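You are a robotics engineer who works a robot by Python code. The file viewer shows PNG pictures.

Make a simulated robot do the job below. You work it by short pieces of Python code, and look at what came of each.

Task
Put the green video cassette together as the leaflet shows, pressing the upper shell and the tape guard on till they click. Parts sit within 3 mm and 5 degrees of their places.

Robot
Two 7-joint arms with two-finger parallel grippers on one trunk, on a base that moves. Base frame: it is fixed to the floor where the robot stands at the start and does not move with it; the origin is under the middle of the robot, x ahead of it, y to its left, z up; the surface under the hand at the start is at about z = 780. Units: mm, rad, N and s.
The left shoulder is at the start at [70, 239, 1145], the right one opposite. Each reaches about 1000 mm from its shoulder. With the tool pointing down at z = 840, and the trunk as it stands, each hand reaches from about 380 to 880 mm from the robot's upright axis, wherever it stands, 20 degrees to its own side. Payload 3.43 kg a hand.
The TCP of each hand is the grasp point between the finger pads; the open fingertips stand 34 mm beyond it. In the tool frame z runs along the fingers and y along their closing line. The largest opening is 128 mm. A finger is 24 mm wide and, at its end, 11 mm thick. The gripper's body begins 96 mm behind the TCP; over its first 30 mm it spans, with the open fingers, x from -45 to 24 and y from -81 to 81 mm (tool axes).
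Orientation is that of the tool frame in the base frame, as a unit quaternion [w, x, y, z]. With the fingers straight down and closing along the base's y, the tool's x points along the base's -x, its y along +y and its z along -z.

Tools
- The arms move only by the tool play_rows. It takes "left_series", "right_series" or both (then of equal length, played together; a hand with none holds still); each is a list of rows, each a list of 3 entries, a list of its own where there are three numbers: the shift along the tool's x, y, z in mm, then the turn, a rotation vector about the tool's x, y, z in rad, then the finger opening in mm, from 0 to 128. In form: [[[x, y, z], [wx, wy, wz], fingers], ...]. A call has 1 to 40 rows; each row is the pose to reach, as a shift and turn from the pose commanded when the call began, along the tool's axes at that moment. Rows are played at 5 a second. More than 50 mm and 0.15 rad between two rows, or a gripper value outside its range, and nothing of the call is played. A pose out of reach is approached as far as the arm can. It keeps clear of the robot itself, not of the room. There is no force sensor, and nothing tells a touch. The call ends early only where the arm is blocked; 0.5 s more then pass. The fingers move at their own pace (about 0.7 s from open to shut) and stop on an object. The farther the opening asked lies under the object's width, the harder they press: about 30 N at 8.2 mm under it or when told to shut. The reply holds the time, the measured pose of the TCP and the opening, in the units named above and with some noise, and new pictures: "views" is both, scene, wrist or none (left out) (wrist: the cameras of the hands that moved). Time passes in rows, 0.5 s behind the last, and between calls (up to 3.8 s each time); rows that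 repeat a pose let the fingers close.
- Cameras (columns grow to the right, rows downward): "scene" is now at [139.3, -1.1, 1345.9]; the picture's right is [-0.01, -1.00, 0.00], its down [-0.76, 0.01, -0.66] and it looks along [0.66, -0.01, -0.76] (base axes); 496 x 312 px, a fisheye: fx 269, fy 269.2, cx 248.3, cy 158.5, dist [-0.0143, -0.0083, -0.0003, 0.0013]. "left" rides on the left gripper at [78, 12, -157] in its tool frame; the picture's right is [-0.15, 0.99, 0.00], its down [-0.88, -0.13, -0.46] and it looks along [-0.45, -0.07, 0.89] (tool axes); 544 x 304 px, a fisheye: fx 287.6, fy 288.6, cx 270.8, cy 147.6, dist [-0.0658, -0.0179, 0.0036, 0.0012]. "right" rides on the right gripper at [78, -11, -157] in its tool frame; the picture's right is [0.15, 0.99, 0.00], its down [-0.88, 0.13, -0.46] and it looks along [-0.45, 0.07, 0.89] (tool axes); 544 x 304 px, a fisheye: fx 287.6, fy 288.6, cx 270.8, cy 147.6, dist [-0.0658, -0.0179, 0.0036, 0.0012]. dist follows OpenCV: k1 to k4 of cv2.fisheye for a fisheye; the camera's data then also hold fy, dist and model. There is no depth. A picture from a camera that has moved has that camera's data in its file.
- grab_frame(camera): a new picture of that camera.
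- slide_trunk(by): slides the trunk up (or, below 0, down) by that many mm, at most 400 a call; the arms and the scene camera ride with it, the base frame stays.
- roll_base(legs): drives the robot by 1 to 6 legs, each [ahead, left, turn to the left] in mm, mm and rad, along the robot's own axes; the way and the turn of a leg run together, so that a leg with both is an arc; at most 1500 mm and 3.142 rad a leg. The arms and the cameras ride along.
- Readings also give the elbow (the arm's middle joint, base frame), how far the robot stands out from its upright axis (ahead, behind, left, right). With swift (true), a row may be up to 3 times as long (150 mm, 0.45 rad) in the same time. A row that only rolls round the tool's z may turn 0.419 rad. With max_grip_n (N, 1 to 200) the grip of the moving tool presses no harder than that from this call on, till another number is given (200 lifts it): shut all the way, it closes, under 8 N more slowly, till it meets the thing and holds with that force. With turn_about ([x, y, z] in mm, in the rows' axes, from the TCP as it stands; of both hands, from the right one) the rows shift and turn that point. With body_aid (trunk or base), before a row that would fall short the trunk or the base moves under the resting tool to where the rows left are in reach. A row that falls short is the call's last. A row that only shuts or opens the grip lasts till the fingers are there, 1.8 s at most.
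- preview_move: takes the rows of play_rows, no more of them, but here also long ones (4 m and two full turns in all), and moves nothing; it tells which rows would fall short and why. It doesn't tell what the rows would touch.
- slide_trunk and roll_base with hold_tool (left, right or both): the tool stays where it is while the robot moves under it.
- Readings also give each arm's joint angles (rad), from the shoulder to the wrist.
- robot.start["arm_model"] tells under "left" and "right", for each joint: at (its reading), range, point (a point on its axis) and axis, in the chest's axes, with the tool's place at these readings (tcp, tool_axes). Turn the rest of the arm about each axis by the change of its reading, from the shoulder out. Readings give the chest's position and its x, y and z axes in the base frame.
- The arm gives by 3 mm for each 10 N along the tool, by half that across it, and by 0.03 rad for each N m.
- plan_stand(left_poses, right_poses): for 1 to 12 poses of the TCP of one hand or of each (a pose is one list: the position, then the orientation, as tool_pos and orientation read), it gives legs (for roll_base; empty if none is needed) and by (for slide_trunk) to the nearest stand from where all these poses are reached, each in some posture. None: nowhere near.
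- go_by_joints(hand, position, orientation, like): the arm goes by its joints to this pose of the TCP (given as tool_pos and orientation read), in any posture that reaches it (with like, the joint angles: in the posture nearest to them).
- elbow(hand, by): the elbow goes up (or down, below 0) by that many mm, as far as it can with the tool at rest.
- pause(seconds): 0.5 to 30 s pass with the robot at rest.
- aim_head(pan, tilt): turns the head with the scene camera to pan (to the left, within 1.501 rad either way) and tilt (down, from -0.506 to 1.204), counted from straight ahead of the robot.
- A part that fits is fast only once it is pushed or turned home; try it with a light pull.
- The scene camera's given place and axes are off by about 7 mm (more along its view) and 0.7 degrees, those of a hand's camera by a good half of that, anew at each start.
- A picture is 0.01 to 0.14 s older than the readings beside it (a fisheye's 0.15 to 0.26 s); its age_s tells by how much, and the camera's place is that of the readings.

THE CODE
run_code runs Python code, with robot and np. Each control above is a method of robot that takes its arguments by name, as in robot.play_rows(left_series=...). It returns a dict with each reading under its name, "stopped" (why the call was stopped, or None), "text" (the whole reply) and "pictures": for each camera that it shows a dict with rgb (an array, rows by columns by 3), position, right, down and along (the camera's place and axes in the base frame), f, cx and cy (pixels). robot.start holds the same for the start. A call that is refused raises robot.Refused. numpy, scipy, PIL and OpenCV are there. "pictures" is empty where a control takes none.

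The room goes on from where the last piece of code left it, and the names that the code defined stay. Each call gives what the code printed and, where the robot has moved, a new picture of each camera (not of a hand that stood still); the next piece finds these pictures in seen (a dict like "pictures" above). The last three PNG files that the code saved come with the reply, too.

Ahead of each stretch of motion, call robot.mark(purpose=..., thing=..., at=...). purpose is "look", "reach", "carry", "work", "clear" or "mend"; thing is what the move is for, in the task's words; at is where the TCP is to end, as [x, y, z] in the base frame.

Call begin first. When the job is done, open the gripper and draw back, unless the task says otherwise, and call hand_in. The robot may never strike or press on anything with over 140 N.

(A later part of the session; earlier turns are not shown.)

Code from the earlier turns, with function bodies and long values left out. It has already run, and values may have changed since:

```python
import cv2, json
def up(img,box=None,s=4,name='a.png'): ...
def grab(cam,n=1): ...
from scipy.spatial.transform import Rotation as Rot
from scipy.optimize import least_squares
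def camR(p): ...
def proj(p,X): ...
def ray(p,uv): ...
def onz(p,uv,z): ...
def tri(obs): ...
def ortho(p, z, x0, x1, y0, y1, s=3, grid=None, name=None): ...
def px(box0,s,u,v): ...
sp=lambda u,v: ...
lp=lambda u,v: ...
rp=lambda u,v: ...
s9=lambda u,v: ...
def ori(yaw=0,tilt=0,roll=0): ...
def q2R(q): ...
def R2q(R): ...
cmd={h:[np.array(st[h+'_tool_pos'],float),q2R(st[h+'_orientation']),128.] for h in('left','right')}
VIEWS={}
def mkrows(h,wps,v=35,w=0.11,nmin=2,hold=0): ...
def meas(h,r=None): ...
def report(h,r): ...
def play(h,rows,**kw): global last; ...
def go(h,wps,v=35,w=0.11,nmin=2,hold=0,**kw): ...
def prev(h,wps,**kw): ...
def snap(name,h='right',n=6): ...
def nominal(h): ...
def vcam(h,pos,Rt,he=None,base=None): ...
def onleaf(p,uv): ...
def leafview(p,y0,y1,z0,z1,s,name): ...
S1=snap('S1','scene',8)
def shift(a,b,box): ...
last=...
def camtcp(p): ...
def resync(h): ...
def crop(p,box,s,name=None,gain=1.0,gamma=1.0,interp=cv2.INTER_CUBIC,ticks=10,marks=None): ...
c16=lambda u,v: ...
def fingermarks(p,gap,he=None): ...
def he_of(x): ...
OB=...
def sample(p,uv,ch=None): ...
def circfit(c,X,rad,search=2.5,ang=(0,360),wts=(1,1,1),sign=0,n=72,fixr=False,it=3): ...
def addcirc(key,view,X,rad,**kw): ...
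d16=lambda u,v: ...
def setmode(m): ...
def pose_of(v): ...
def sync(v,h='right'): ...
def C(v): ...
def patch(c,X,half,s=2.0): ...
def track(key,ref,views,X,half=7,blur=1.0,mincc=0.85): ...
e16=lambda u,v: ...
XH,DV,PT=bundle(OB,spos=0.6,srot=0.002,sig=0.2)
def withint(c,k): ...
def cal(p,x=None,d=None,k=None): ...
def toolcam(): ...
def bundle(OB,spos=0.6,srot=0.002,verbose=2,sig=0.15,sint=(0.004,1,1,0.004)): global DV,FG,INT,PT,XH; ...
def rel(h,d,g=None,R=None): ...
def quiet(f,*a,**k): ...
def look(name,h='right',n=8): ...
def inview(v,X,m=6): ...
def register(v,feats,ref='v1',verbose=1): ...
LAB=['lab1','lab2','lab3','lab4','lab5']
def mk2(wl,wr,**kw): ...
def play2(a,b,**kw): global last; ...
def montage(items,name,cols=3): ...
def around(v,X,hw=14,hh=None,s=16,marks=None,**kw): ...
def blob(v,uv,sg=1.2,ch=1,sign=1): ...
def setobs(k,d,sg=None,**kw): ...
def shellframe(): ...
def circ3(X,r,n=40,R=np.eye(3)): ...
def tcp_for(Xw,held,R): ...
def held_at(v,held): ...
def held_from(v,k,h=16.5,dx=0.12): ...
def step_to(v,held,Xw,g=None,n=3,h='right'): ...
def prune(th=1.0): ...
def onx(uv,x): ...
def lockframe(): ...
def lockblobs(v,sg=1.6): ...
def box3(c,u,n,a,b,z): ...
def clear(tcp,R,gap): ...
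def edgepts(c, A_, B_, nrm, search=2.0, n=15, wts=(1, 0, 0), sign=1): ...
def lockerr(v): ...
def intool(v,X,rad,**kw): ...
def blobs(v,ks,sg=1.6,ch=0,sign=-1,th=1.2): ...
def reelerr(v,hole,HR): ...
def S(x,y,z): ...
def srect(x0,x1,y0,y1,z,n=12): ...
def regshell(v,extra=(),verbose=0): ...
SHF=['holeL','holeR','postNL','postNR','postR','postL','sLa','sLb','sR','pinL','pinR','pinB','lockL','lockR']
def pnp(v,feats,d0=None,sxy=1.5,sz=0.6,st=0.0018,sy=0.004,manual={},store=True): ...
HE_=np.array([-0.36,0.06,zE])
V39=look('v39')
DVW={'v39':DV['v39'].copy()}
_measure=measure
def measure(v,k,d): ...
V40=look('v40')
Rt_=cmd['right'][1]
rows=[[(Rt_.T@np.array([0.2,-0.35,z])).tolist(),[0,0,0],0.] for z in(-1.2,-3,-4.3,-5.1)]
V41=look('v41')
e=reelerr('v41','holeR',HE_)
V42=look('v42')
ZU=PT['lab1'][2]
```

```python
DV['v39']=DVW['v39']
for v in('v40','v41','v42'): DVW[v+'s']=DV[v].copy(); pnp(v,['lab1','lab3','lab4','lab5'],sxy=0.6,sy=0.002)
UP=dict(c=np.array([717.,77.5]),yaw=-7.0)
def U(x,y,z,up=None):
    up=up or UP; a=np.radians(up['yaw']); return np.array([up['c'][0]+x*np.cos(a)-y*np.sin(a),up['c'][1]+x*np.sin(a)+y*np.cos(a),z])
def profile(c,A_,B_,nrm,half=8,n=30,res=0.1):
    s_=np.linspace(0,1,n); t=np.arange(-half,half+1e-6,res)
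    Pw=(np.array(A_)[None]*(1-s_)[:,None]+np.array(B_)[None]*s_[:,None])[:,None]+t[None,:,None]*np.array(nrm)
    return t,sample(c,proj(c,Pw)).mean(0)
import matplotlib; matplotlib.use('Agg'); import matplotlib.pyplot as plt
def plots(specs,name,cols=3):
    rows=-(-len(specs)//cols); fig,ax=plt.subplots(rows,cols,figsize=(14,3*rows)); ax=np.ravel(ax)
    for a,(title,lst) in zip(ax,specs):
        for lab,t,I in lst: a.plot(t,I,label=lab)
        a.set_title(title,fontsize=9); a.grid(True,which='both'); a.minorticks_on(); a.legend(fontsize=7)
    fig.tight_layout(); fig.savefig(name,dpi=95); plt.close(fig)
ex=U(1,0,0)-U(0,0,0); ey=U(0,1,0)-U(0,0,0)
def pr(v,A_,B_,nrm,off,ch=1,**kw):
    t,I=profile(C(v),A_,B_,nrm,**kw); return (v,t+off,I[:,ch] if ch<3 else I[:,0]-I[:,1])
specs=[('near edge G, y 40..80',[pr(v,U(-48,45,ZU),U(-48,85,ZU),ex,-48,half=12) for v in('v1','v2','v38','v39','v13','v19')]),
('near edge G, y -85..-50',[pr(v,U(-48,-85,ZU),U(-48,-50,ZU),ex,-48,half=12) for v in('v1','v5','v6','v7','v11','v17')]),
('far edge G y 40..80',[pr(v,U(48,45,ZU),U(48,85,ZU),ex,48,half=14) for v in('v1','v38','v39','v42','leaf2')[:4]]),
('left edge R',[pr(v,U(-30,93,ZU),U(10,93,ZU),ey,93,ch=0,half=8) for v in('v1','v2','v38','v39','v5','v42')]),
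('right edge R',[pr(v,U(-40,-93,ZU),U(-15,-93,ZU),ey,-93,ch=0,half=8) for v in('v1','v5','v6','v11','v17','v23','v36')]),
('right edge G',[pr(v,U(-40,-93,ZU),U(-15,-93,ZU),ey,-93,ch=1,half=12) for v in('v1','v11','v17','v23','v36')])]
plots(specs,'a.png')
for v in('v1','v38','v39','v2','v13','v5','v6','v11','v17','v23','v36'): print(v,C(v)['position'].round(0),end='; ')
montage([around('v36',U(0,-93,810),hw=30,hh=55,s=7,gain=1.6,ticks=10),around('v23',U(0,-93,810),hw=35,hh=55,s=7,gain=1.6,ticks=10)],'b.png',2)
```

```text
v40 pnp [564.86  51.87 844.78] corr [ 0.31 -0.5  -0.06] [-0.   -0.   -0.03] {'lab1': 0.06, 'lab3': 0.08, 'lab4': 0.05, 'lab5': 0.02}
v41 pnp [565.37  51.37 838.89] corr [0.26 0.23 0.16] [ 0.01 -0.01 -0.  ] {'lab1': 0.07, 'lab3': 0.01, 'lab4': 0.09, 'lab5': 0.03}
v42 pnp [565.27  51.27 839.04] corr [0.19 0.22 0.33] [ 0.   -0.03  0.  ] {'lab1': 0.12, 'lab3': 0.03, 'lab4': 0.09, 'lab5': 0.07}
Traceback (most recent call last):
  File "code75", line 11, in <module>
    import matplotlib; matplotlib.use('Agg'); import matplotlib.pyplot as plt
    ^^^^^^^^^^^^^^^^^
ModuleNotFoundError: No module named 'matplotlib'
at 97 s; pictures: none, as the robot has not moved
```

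```python
COL=[(220,0,0),(0,150,0),(0,0,230),(220,140,0),(160,0,180),(0,160,170),(90,90,90),(0,0,0)]
def plots(specs,name,cols=2,W=690,H=300):
    ims=[]
    for title,lst in specs:
        im=np.full((H,W,3),255,np.uint8); t0=min(t.min() for _,t,_ in lst); t1=max(t.max() for _,t,_ in lst); lo=min(I.min() for *_,I in lst); hi=max(I.max() for *_,I in lst)
        fx=lambda t:20+(t-t0)/(t1-t0)*(W-40); fy=lambda I:H-25-(I-lo)/(hi-lo+1e-6)*(H-55)
        for g in range(int(np.ceil(t0)),int(t1)+1):
            cv2.line(im,(int(fx(g)),25),(int(fx(g)),H-22),(215,215,215) if g%2 else (170,170,170),1)
            if g%2==0: cv2.putText(im,str(g),(int(fx(g))-12,H-8),0,.38,(0,0,0),1)
        cv2.putText(im,title,(5,14),0,.45,(0,0,0),1)
        for i,(lab,t,I) in enumerate(lst):
            cv2.polylines(im,[np.round(np.c_[fx(t),fy(I)]*16).astype(np.int32)],False,COL[i%8],1,cv2.LINE_AA,4); cv2.putText(im,lab,(260+i*52,14),0,.45,COL[i%8],1)
        ims.append(im)
    montage(ims,name,cols)
ex=U(1,0,0)-U(0,0,0); ey=U(0,1,0)-U(0,0,0)
def pr(v,A_,B_,nrm,off,ch=1,**kw):
    t,I=profile(C(v),A_,B_,nrm,**kw); return (v,t+off,I[:,ch] if ch<3 else I[:,0]-I[:,1])
specs=[('near edge G, y 45..85',[pr(v,U(-48,45,ZU),U(-48,85,ZU),ex,-48,half=12) for v in('v1','v2','v38','v39','v13','v19')]),
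('near edge G, y -85..-50',[pr(v,U(-48,-85,ZU),U(-48,-50,ZU),ex,-48,half=12) for v in('v1','v5','v6','v7','v11','v17')]),
('far edge G y 45..85',[pr(v,U(48,45,ZU),U(48,85,ZU),ex,48,half=14) for v in('v1','v38','v39','v42')]),
('left edge R',[pr(v,U(-30,93,ZU),U(10,93,ZU),ey,93,ch=0,half=8) for v in('v1','v2','v38','v39','v5','v42')]),
('right edge R',[pr(v,U(-40,-93,ZU),U(-15,-93,ZU),ey,-93,ch=0,half=8) for v in('v1','v5','v6','v11','v17','v23','v36')]),
('right edge G',[pr(v,U(-40,-93,ZU),U(-15,-93,ZU),ey,-93,ch=1,half=12) for v in('v1','v11','v17','v23','v36')])]
plots(specs,'a.png')
for v in('v1','v38','v39','v2','v13','v5','v6','v11','v17','v23','v36'): print(v,C(v)['position'].round(0),end='; ')
montage([around('v36',U(0,-93,810),hw=30,hh=55,s=7,gain=1.6,ticks=10),around('v23',U(0,-93,810),hw=35,hh=55,s=7,gain=1.6,ticks=10)],'b.png',2)
```

```text
v1 [ 569.  -61. 1068.]; v38 [ 538.   64. 1025.]; v39 [ 536.  124. 1011.]; v2 [ 553.  -58. 1002.]; v13 [ 525.   11. 1011.]; v5 [ 548.   83. 1024.]; v6 [ 546.  169. 1012.]; v11 [548. -98. 982.]; v17 [ 544. -137.  988.]; v23 [ 475.  -89. 1017.]; v36 [ 562. -159.  995.];
at 97 s; pictures: a.png, b.png
```

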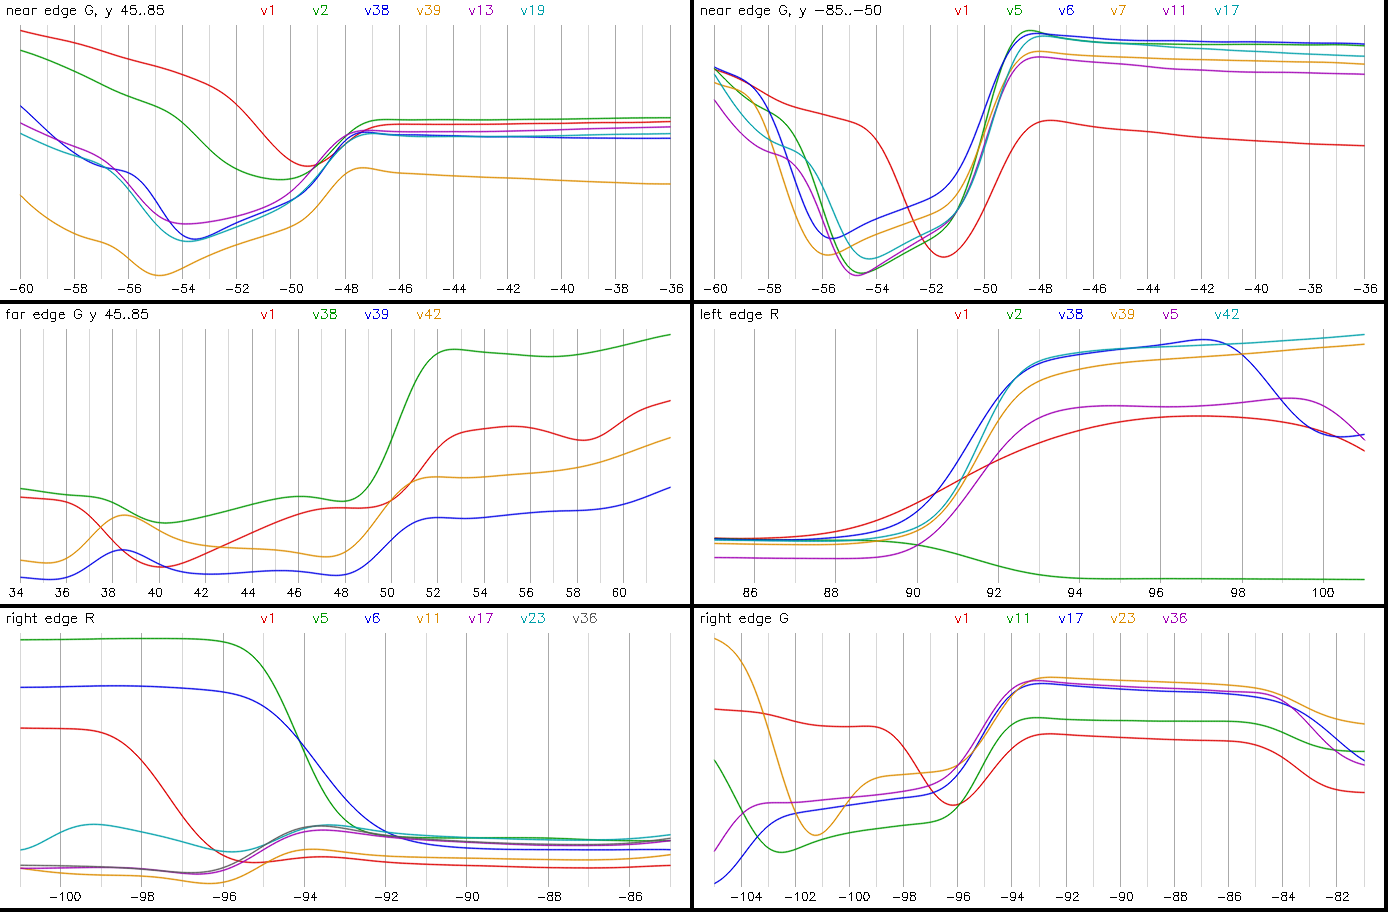

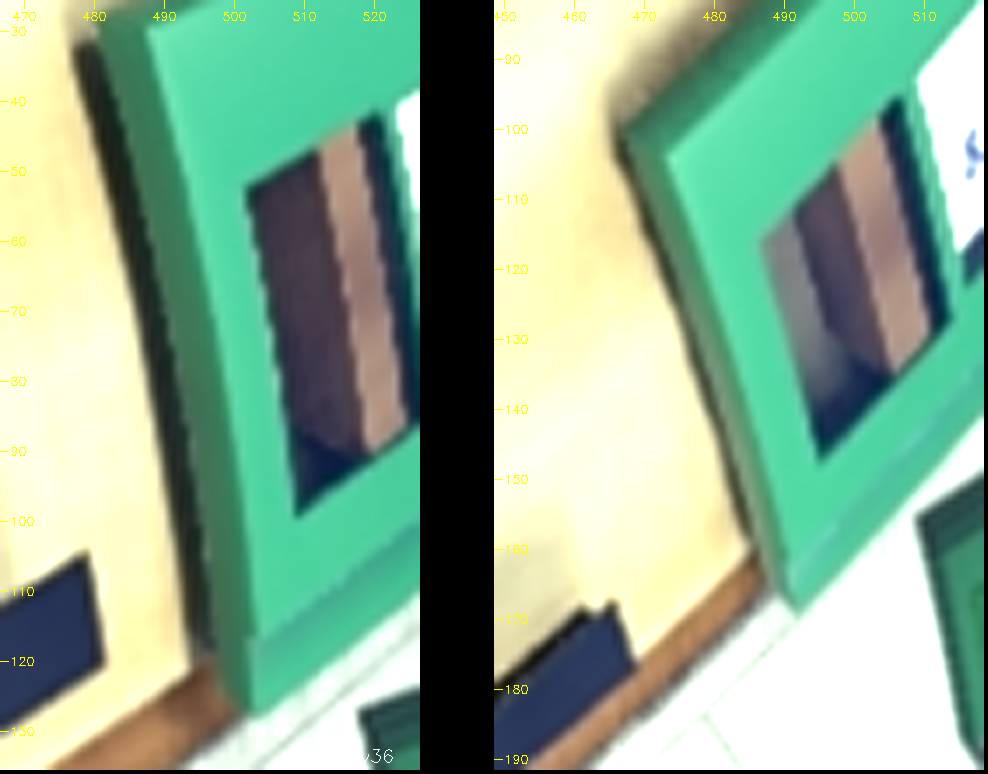

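```python
o,M=shellframe(); ZW=804.0
sx,sy_=M[0],M[1]
specs=[('L near wall bottom (z=790.6) R, y 20..60',[pr(v,S(-48,20,790.6),S(-48,60,790.6),sx,-48,ch=0,half=6) for v in('v26','v27','v28','v32','v33')]),
('L near wall bottom R, y -65..-35',[pr(v,S(-48,-65,790.6),S(-48,-35,790.6),sx,-48,ch=0,half=6) for v in('v26','v27','v28','v32','v33','v30')]),
('L near wall top (804) R, y 20..60',[pr(v,S(-48,20,ZW),S(-48,60,ZW),sx,-48,ch=0,half=6) for v in('v13','v14','v15','v19','v21','v3')]),
('L far wall top R, y 56..66',[pr(v,S(52,57,ZW),S(52,66,ZW),sx,52,ch=0,half=6) for v in('v5','v13','v19','v6','v1')]),
('L left wall top R',[pr(v,S(-20,93,ZW),S(20,93,ZW),sy_,93,ch=0,half=6) for v in('v5','v13','v19','v21','v26','v2')]),
('L right wall top R',[pr(v,S(-20,-93,ZW),S(20,-93,ZW),sy_,-93,ch=0,half=6) for v in('v5','v6','v7','v26','v32','v33','v19')])]
plots(specs,'a.png')
montage([around('v38',[812,75,830],hw=45,hh=50,s=7,gain=1.4),around('v1',[812,75,830],hw=45,hh=50,s=7,gain=1.2)],'b.png',2)
```

```text
at 97 s; pictures: a.png, b.png
```

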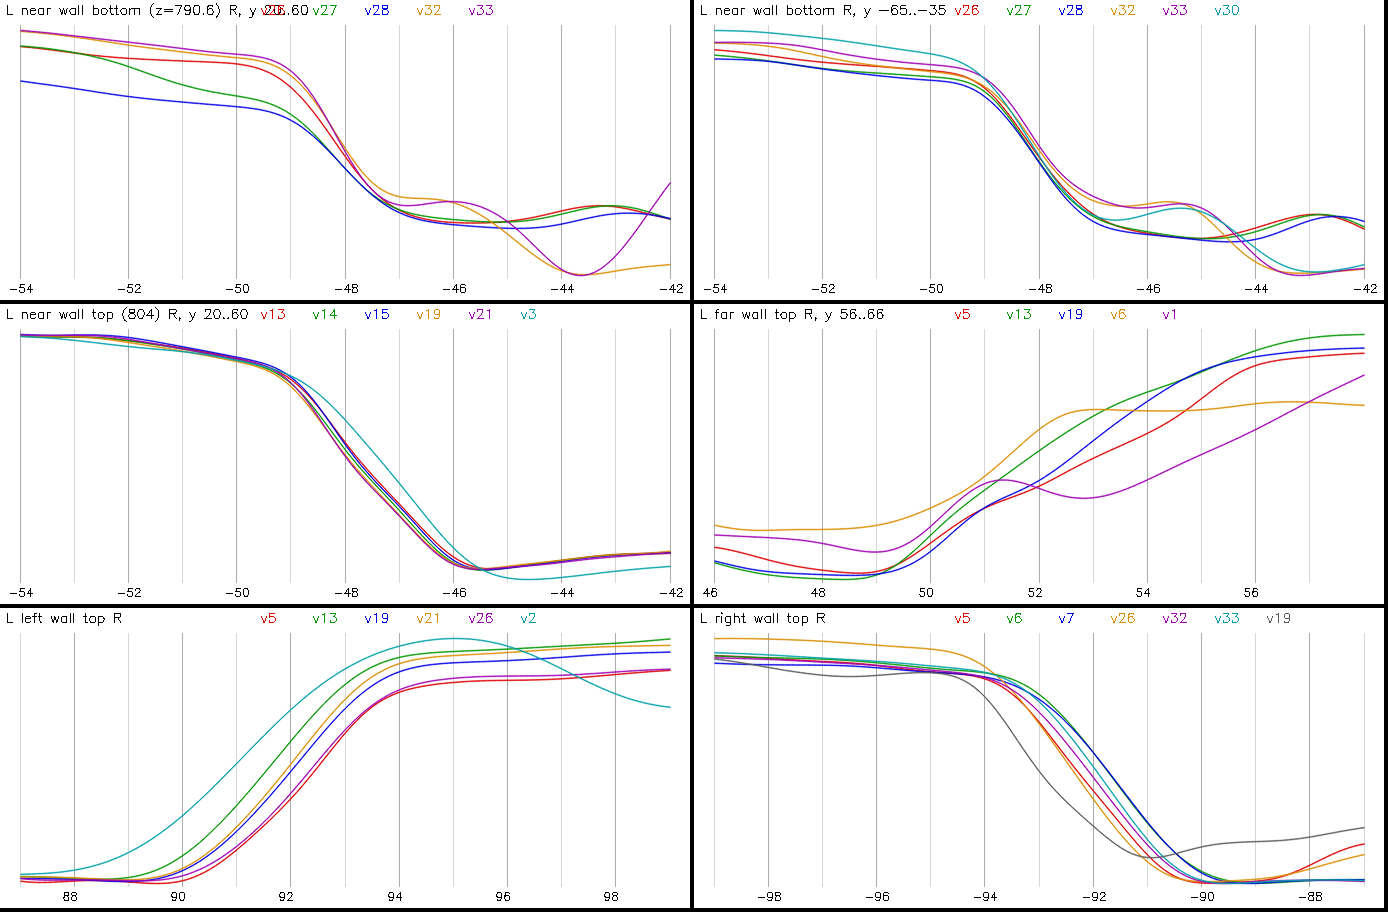

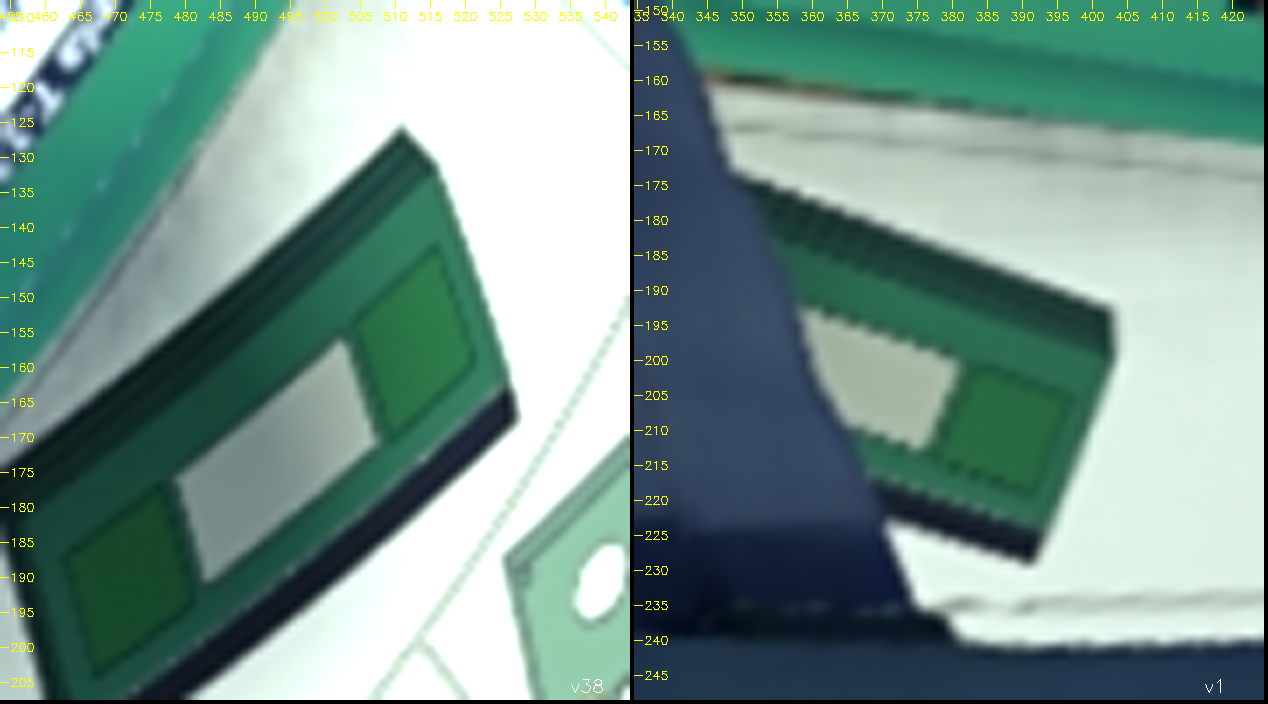

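```python
LP=[]
for a,b in(((511,125.7),(402.9,192.7)),((527.5,167.3),(391.6,229.3)),((503,156),(381,200)),((507.7,170),(376,213))):
    X,e_=tri([(C('v38'),np.array(a)),(C('v1'),np.array(b))]); print(X.round(1),e_); LP.append(X)
print('foot',[onz(C('v1'),uv,z).round(1) for uv in((346,160.5),(355,161.5),(300,152)) for z in (778,)])
print([ (X[0]-(0.0607*X[1]+0.5058*X[2]+382.9)).round(1) for X in LP])
UP=dict(c=U(1.65,-1.85,0)[:2],yaw=-7.52); print(UP)
for g in(112,116): print(g,U(g/2+11.3,12,806),U(g/2+11.3,-12,806))
def urect(x0,x1,y0,y1,z,up=None,n=12):
    P_=[(x0,y0),(x1,y0),(x1,y1),(x0,y1),(x0,y0)]; return np.array([U(a[0]+(b[0]-a[0])*s,a[1]+(b[1]-a[1])*s,z,up) for a,b in zip(P_[:-1],P_[1:]) for s in np.linspace(0,1,n)])
montage([around(v,U(0,0,ZU),hw=85,hh=105,s=4,gain=1.5,ticks=20,marks=[urect(-51,35.4,-93.1,93.1,ZU),urect(35.4,51,-93.1,93.1,ZU-2.8)]) for v in('v38','v1')],'a.png',2)
```

```text
[814.8 114.  816.4] [array([-0.1, -0. ]), array([0. , 0.1])]
[836.7  91.3 859.5] [array([0.3, 0.1]), array([-0.1, -0.3])]
[817.1  78.6 826.9] [array([-0.4, -0.1]), array([0.2, 0.4])]
[826.9  71.  839.5] [array([0.1, 0. ]), array([-0. , -0.1])]
foot [array([791.9,  34.5, 778. ]), array([793.2,  47.3, 778. ]), array([780.3, -27.3, 778. ])]
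[np.float64(12.0), np.float64(13.5), np.float64(11.2), np.float64(15.1)]
{'c': array([718.4122,  75.4627]), 'yaw': -7.52}
112 [786.7039  78.5518 806.    ] [783.5629  54.7582 806.    ]
116 [788.6867  78.29   806.    ] [785.5457  54.4965 806.    ]
at 97 s; pictures: a.png
```

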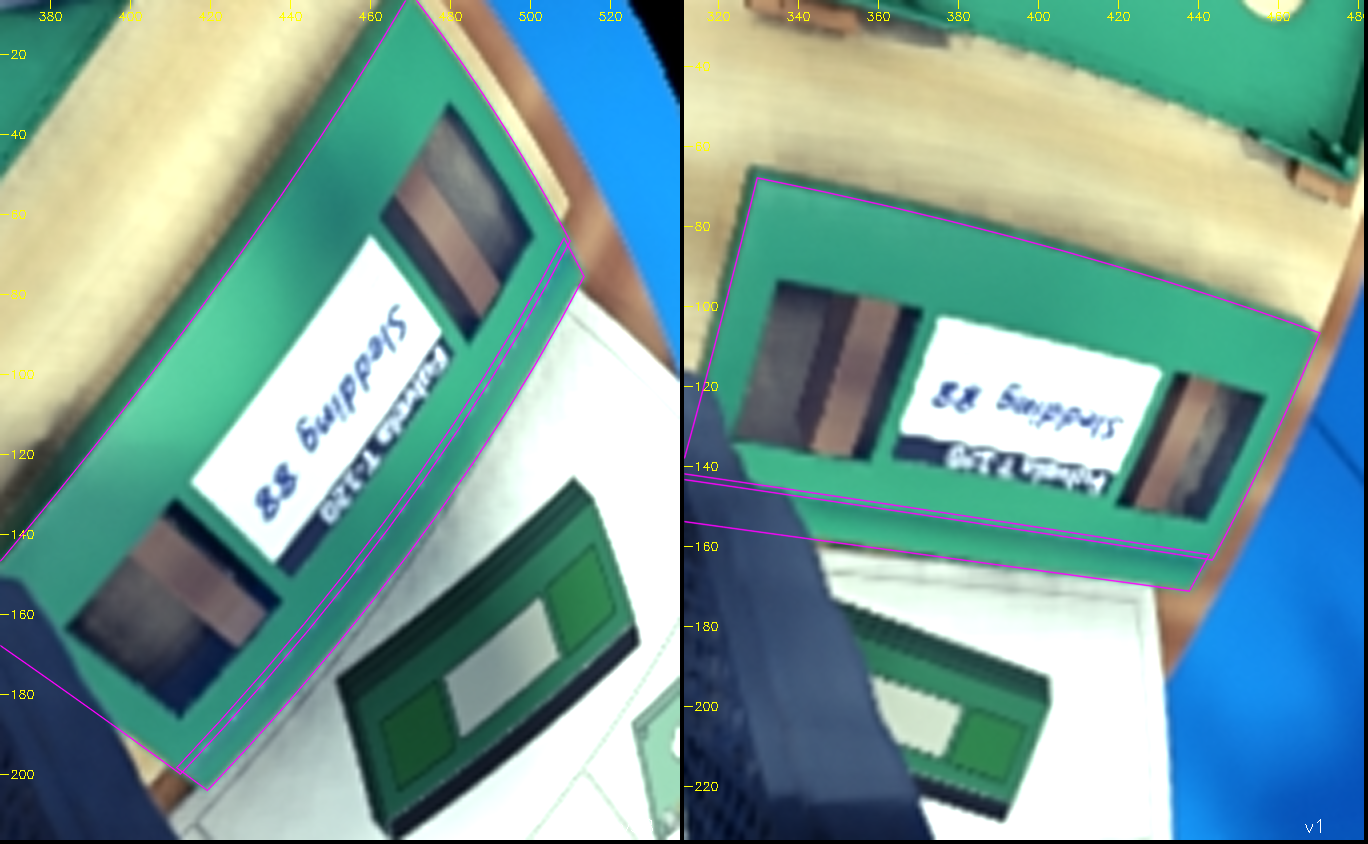

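```python
sync('v42'); p0=cmd['right'][0]; RU=ori(-90+UP['yaw'],0)
G=U(0,0,ZU+34-8.0); print(G)
W=[(p0+[0,0,16],cmd['right'][1],98),(p0+[30,5,32],ori(-81),108),(G+[-25,-4,30],ori(-95),116),(G+[0,0,17],RU,116)]
prev('right',W,v=26)
robot.mark(purpose='reach',thing='upper shell',at=G.tolist())
r=go('right',W,v=26)
V43=look('v43'); print(last['chest position'],last['right_joint angles'])
register('v43',LAB,verbose=1); prune()
up(V43['rgb'],None,2.6,'a.png')
```

```text
[718.4122  75.4627 841.0734]
9 every row is in reach
right t 99.4 pos [718.4  74.6 856.7] err [-0.  -0.9 -1.4] roterr(deg,base) [-0.16  0.01 -0.51] gap 115.3 stopped None
v43 camTCP [719.43  73.94 857.51] read [718.5  74.7 856.6] cmd [718.41  75.46 858.07] rot vs cmd [ 0.07 -0.03 -0.39] gap 115.3
[5.0, 2.0, 1142.3] [1.438, -0.056, -1.428, 0.911, -1.772, 1.606, -0.476]
he [-0.28  0.62  4.71] [0.02 0.16 0.09] fg [ 1.38 -0.67] int [-0.0009  0.4272 -0.1287  0.0004] sd [0.48 0.23 0.73] [0.11 0.1  0.07] [0.0022 0.4083 0.2961 0.0013] cost 135.6
v43 pose [718.72  74.53 857.04] corr [-0.24  0.21 -0.02] [0.02 0.02 0.04] rot vs cmd [-0.03  0.01 -0.41] res {'lab1': 1.04, 'lab2': 0.13, 'lab3': 0.07, 'lab4': 0.22, 'lab5': 0.2}
prune lab1 ['v43']
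at 100 s; pictures: scene, right, a.png
```

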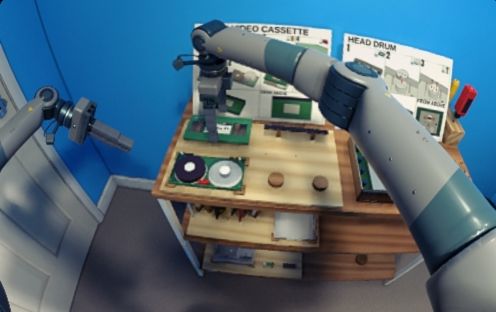

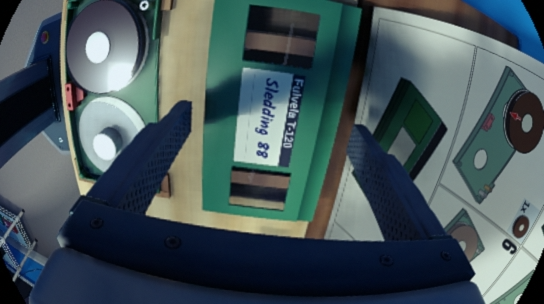

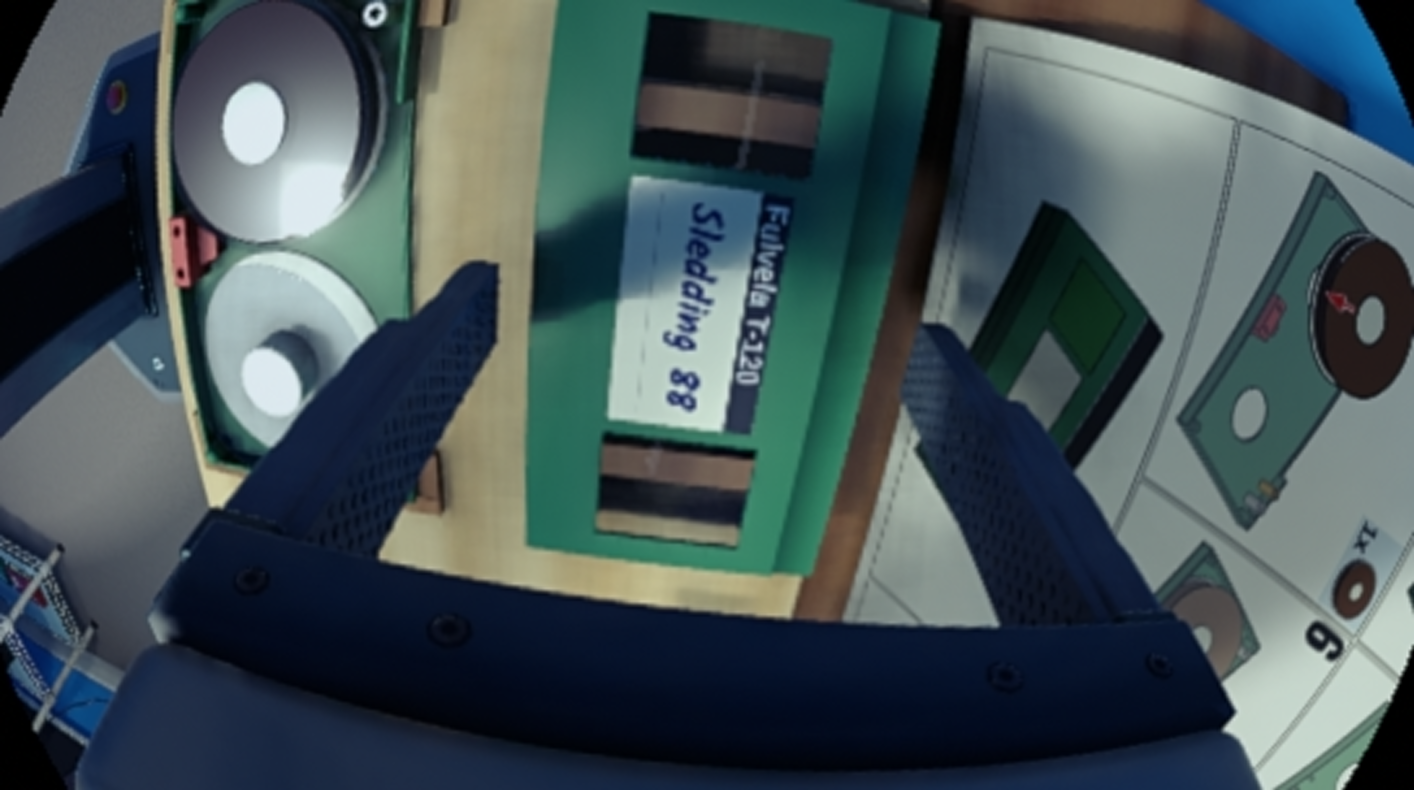

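```python
def hubobs(v,X,**kw): c_=C(v); return (c_,proj(c_,circfit(c_,X,13.6,**dict(dict(wts=(1,1,1),sign=-1,search=3),**kw))[0]))
XF=np.array([PT['holeL'][0],PT['holeL'][1],810.3]); XE=np.array([PT['holeR'][0],PT['holeR'][1],810.3])
print('full',tri([hubobs(v,XF) for v in('v39','v40','v41','v42','v43')]),PT['holeL'])
print('empty',tri([hubobs('v42',XE,sign=0),hubobs('v43',XE)]),PT['holeR'])
for k in('sLa','sLb','sL'):
    print(k,tri([(C(v),measure(v,k,DV[v])) for v in('v39','v40','v42','v43')])[0].round(2),PT[k].round(2))
ex=U(1,0,0)-U(0,0,0); ey=U(0,1,0)-U(0,0,0)
c43=C('v43')
print('near',edgepts(c43,U(-51,-85,ZU),U(-51,80,ZU),ex,search=3,n=12,wts=(1,0,0),sign=-1).round(2))
print('far',edgepts(c43,U(51,-85,ZU-2.8),U(51,70,ZU-2.8),ex,search=3,n=12,wts=(-1,1,0),sign=-1).round(2))
print('step',edgepts(c43,U(35.4,-85,ZU),U(35.4,70,ZU),ex,search=3,n=12,wts=(0,1,0),sign=-1).round(2))
print('right',edgepts(c43,U(-48,-93.1,ZU),U(32,-93.1,ZU),ey,search=3,n=8,wts=(1,0,0),sign=-1).round(2))
print('right step',edgepts(c43,U(39,-93.1,ZU-2.8),U(47,-93.1,ZU-2.8),ey,search=3,n=4,wts=(1,0,0),sign=-1).round(2))
crop(V43,(50,0,200,215),6,'a.png',gain=1.5,ticks=20,marks=[proj(c43,srect(-48.2,53,-93.3,92.9,z)) for z in(790.6,803)]);
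```

```text
full (array([576.5866, 141.7484, 810.1038]), [array([-0.4,  0.1]), array([0.2, 0.5]), array([-0. , -0.1]), array([ 0.1, -0. ]), array([-0.1, -0.3])]) [576.7878 141.927  791.55  ]
empty (array([565.6873,  50.8437, 809.7831]), [array([-0. ,  0.1]), array([-0. , -0.1])]) [565.1571  50.6701 791.5543]
sLa [531.87 109.59 808.58] [531.22 108.83 808.89]
sLb [529.89  93.75 808.27] [529.25  93.12 808.92]
sL [623.88 168.55 809.36] [623.54 168.11 809.73]
near [1.18 0.85 0.76 1.23 0.99 0.63 1.31 0.77 1.21 1.   1.32 1.12]
far [-0.8  -0.73 -0.82 -0.72 -0.54 -0.53 -0.49 -0.56 -0.53 -0.46 -0.24  0.23]
step [-0.04 -0.12 -0.3  -0.4  -0.14 -0.11 -0.29 -0.14  0.32  0.13  0.32  0.4 ]
right [1.53 1.14 0.6  0.91 0.57 0.79 0.5  0.57]
right step [ 0.33  0.11 -0.31 -0.47]
at 100 s; pictures: a.png
```

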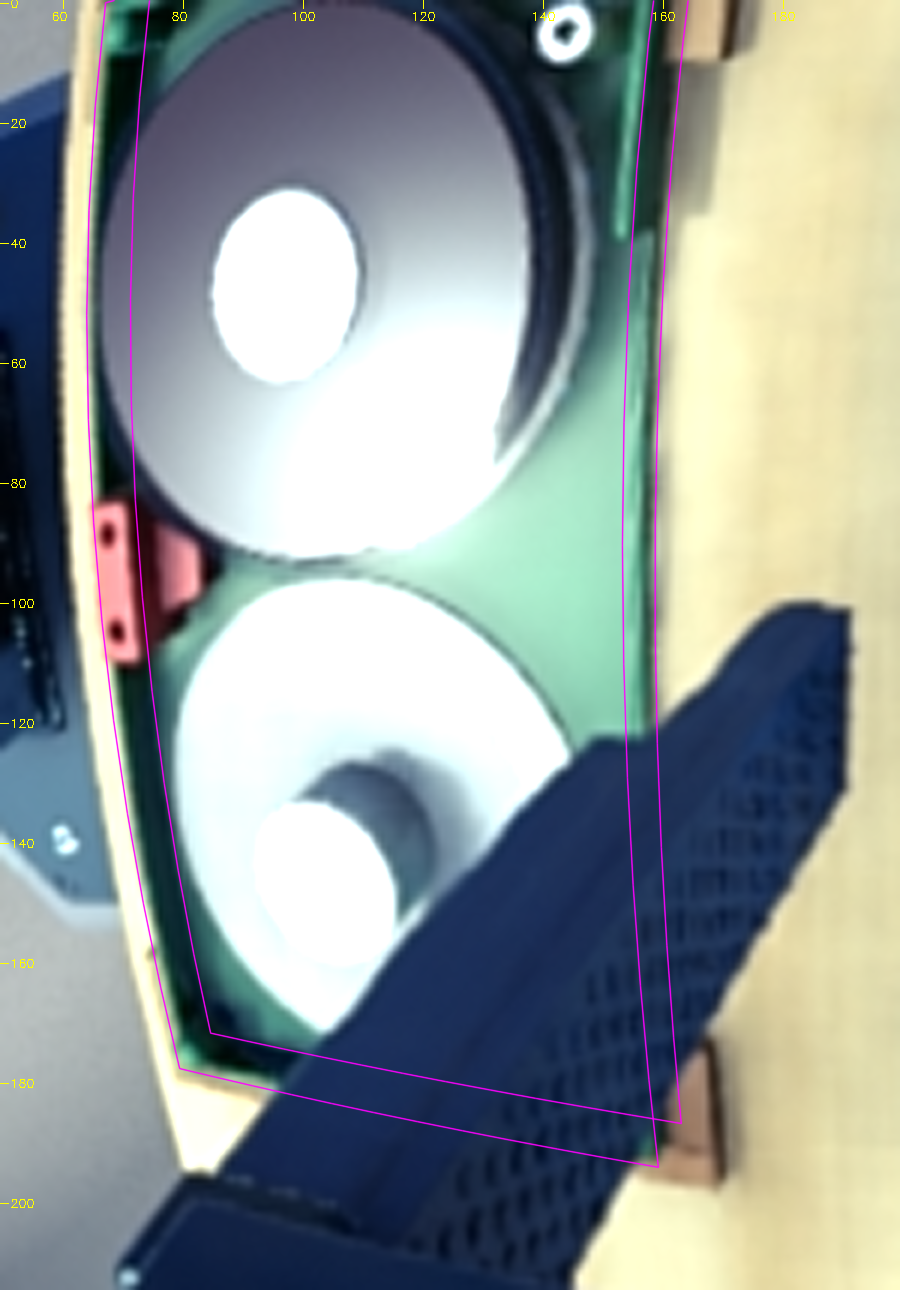

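```python
UP=dict(c=U(0.2,0.1,0)[:2],yaw=-7.55); ZU=PT['lab1'][2]
sync('v43'); RU=ori(-90+UP['yaw'],0); G=U(0,0,ZU+34-7.5)
r=go('right',[(G+[0,0,5],RU,113),(G,RU,109)],v=7)
V44=look('v44'); print(last['chest position'])
register('v44',LAB[1:],verbose=0); prune()
t,R=pose_of('v44'); print('shell centre in tool',R.T@(U(0,0,ZU)-t),R[:,2],R.T@(U(1,0,0)-U(0,0,0)))
```

```text
right t 101.2 pos [717.9  75.3 842. ] err [-0.7 -0.2  0.5] roterr(deg,base) [-0.1  -0.24  0.01] gap 109.3 stopped None
v44 camTCP [719.63  76.46 842.92] read [718.   75.5 842.2] cmd [718.62  75.54 841.49] rot vs cmd [ 0.07 -0.37  0.19] gap 109.3
[5.0, 2.1, 1142.3]
v44 pose [719.36  76.09 842.33] corr [ 0.55  0.11 -0.23] [ 0.01 -0.01  0.01] rot vs cmd [ 0.04 -0.36  0.11] res {'lab2': 0.05, 'lab3': 0.26, 'lab4': 0.07, 'lab5': 0.13}
shell centre in tool [-0.6824 -0.8288 27.3348] [ 0.0063  0.0006 -1.    ] [-0.0018  1.      0.0062]
at 102 s; pictures: scene, right
```

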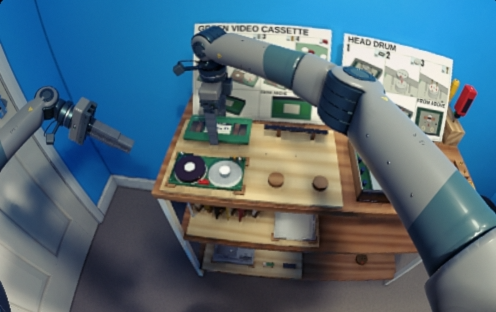

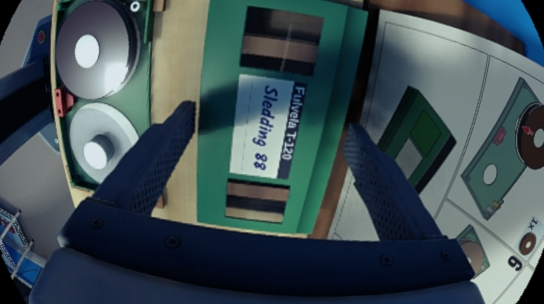

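```python
sync('v44')
rows=mkrows('right',[rel('right',[-0.5,-0.2,-1.1],108)],nmin=1); rows=[rows[-1],[rows[-1][0],rows[-1][1],0.0]]
r=play('right',rows,max_grip_n=28)
V45=look('v45'); print(last['chest position'])
# features on the upper shell, in its own frame (from v44)
UF={}
a=np.radians(UP['yaw']); RUw=Rot.from_euler('z',a).as_matrix(); cU=U(0,0,ZU)
for k,(x,y,h) in dict(u1=(-20,37,6),u2=(-20,-37,6),u3=(0,-28,7),u4=(0,20,7),u5=(19,25,6),u6=(19,-15,6),u7=(-22,82,5),u8=(23,82,5),u9=(-22,-82,5),u10=(23,-82,5)).items(): UF[k]=(np.array([x,y,0.]),h)
def upose(v,c,T0,keys=None,ref='v44',fixz=False):
    # pose (R,t) of the upper shell in the frame of camera c, from patches matched to the reference view
    Rw,tw=T0; cr=C(ref)
    for it in range(3):
        X=[];Uv=[];K=[]
        for k,(x,h) in UF.items():
            if keys and k not in keys: continue
            n=int(h*2); g=np.arange(-n,n+1)/2; A_,B_=np.meshgrid(g,g,indexing='ij'); loc=np.stack([x[0]+A_,x[1]+B_,0*A_],-1)
            n2=n+8; g=np.arange(-n2,n2+1)/2; A_,B_=np.meshgrid(g,g,indexing='ij'); loc2=np.stack([x[0]+A_,x[1]+B_,0*A_],-1)
            uv=proj(cr,loc@RUw.T+cU); uv2=proj(c,loc2@Rw.T+tw)
            if uv.min()<0 or proj(c,x@Rw.T+tw)[1]<6 or uv[...,1].max()>230: continue
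            a_=cv2.GaussianBlur(sample(cr,uv).mean(-1).astype(np.float32),(0,0),1.5); b_=cv2.GaussianBlur(sample(c,uv2).mean(-1).astype(np.float32),(0,0),1.5)
            a_=np.ascontiguousarray(a_[2:-2,2:-2]); m=cv2.matchTemplate(b_,a_,cv2.TM_CCOEFF_NORMED); i,j=np.unravel_index(m.argmax(),m.shape); w=np.array([[1,0,j],[0,1,i]],np.float32)
            try: cc,w=cv2.findTransformECC(a_,b_,w,cv2.MOTION_TRANSLATION,(3,100,1e-6),None,1)
            except Exception: continue
            if cc<0.9: continue
            X.append(x); Uv.append(proj(c,(x+[(w[1,2]-10)/2,(w[0,2]-10)/2,0])@Rw.T+tw)); K.append(k)
        X=np.array(X);Uv=np.array(Uv); R0_,t0_=T0
        f=lambda q:np.r_[((proj(c,X@(Rot.from_rotvec(q[3:]).as_matrix()@R0_).T+t0_+q[:3])-Uv)/0.15).ravel(),q[:3]/[5,5,0.3 if fixz else 5],q[3:]/0.03]
        s=least_squares(f,np.zeros(6),loss='soft_l1',x_scale=[1,1,1,.01,.01,.01]); Rw=Rot.from_rotvec(s.x[3:]).as_matrix()@R0_; tw=t0_+s.x[:3]
    rs=np.linalg.norm(proj(c,X@Rw.T+tw)-Uv,axis=1)
    print(v,'upper t',tw.round(2),'drot',np.degrees(s.x[3:]).round(2),dict(zip(K,rs.round(2).tolist())))
    return Rw,tw
def tcam(v): tc=toolcam(); tc['f32']=VIEWS[v]['f32']; return tc
t,R=pose_of('v44'); T44=(R.T@RUw,R.T@(cU-t)); print(T44)
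T45=upose('v45',tcam('v45'),T44)
crop(V44,(170,0,390,240),5,'a.png',gain=1.5,ticks=20,marks=[proj(C('v44'),RUw@x+cU) for x,h in UF.values()]);
```

```text
right t 102.8 pos [717.9  76.1 841.7] err [-1.   0.2  0.5] roterr(deg,base) [-0.04  0.36  0.06] gap 100.2 stopped None
v45 camTCP [718.87  75.47 842.95] read [717.8  76.1 841.7] cmd [718.86  75.89 841.23] rot vs cmd [-0.07  0.18  0.06] gap 100.2
[4.9, 2.0, 1142.3]
(array([[-0.0018,  1.    ,  0.0014],
       [ 1.    ,  0.0018,  0.0062],
       [ 0.0062,  0.0014, -1.    ]]), array([-0.6824, -0.8288, 27.3348]))
v45 upper t [-0.74  0.44 26.79] drot [-0.18 -0.14 -0.02] {'u1': 0.15, 'u2': 0.13, 'u3': 0.15, 'u4': 0.23, 'u5': 0.04, 'u6': 0.1, 'u8': 0.14, 'u9': 3.25, 'u10': 0.05}
at 103 s; pictures: scene, right, a.png
```

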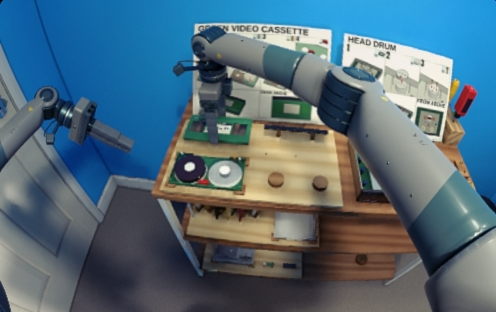

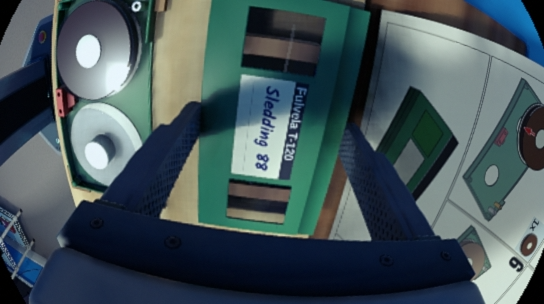

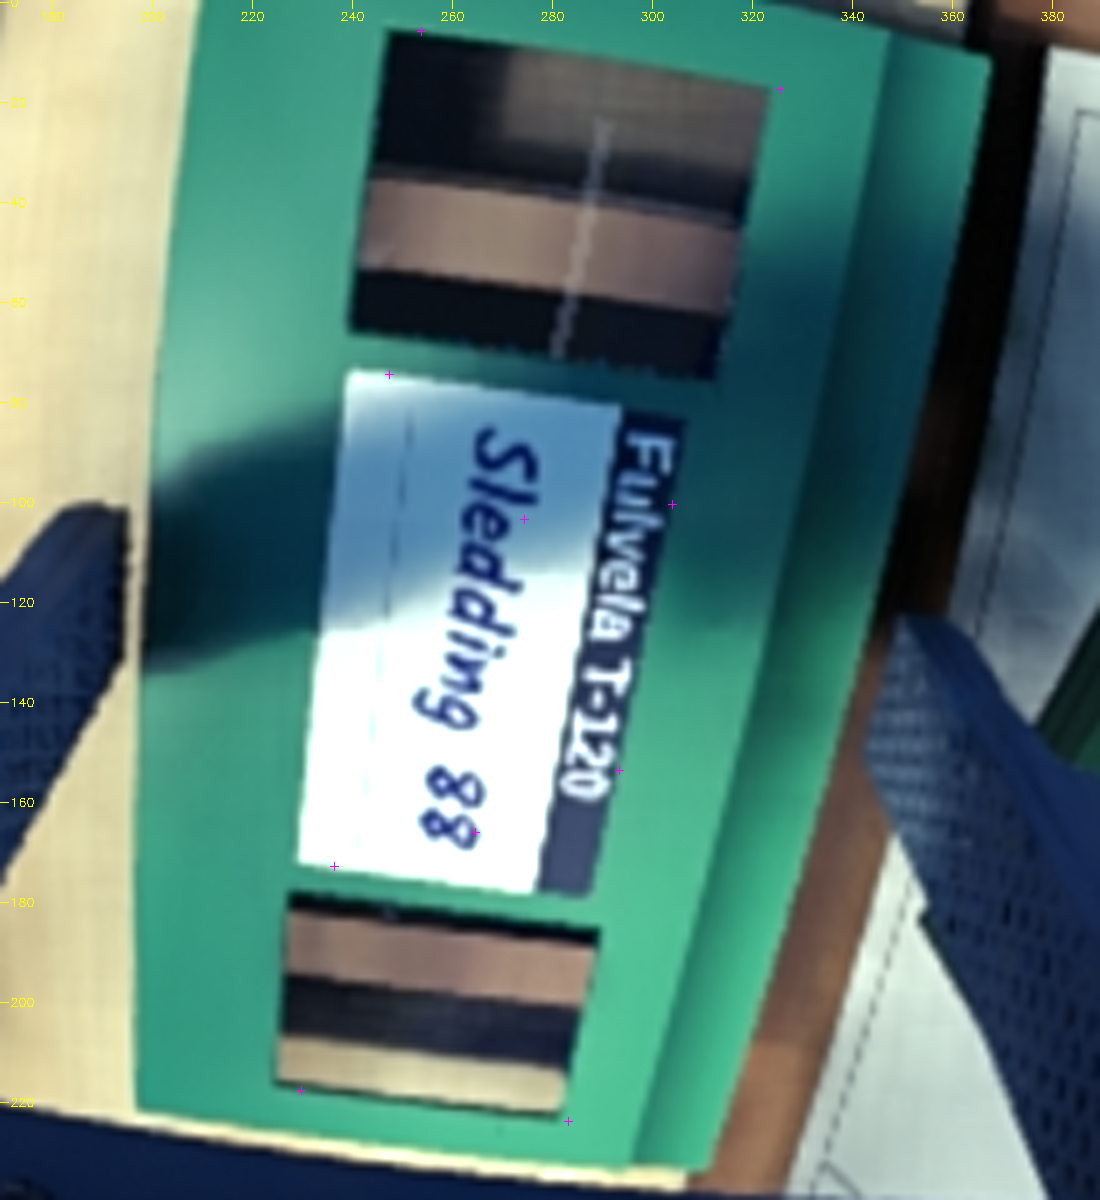

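```python
o,M=shellframe(); yL=np.degrees(np.arctan2(M[0,1],M[0,0]))
LC=S(1.9,-0.2,0)+[0.5,0.55,0]; ZT=814.6; print(LC,yL)
Rut,tut=T45; tut=tut*[1,0.5,1]
def tcp_upper(cen,yaw):
    Rw=Rot.from_euler('z',yaw,degrees=True).as_matrix(); R=Rw@Rut.T; return np.array(cen)-R@tut,R
t45,R45=VIEWS['v45']['nom']; d45=DV['v44']; cmd['right'][0]=t45+d45[:3]*0.5; cmd['right'][1]=R45.copy(); p0=cmd['right'][0]
tg,Rg=tcp_upper(LC+[0,0,ZT+16],yL); print(tg,Rg[:,2])
robot.mark(purpose='carry',thing='upper shell',at=(tg-[0,0,16]).tolist())
W=[(p0+[0,0,15],R45,0),(p0+[-28,4,28],Rg,0),(tg+[25,-3,11],Rg,0),(tg,Rg,0)]
r=go('right',W,v=20)
V46=look('v46'); print(last['chest position'])
print(shift(V45,V46,(225,70,310,182)))
up(V46['rgb'],None,2.6,'a.png')
L46=snap('l46','left',8); crop(L46,(160,10,290,130),10,'b.png',gain=1.3);
```

```text
[573.1994  96.3841   0.    ] -7.255824509788547
[572.9835  97.052  857.3874] [ 0.0034  0.0034 -1.    ]
right t 106.2 pos [572.9  97.1 855.9] err [-0.1  0.  -1.5] roterr(deg,base) [ 0.13  0.18 -0.28] gap 100.2 stopped None
v46 camTCP [573.12  96.24 858.12] read [572.6  96.9 855.8] cmd [572.98  97.05 857.39] rot vs cmd [ 0.16 -0.04 -0.21] gap 100.2
[4.9, 1.5, 1144.3]
(array([-0.1182, -0.1517], dtype=float32), 0.9819411472895101)
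at 107 s; pictures: scene, right, a.png, b.png
```

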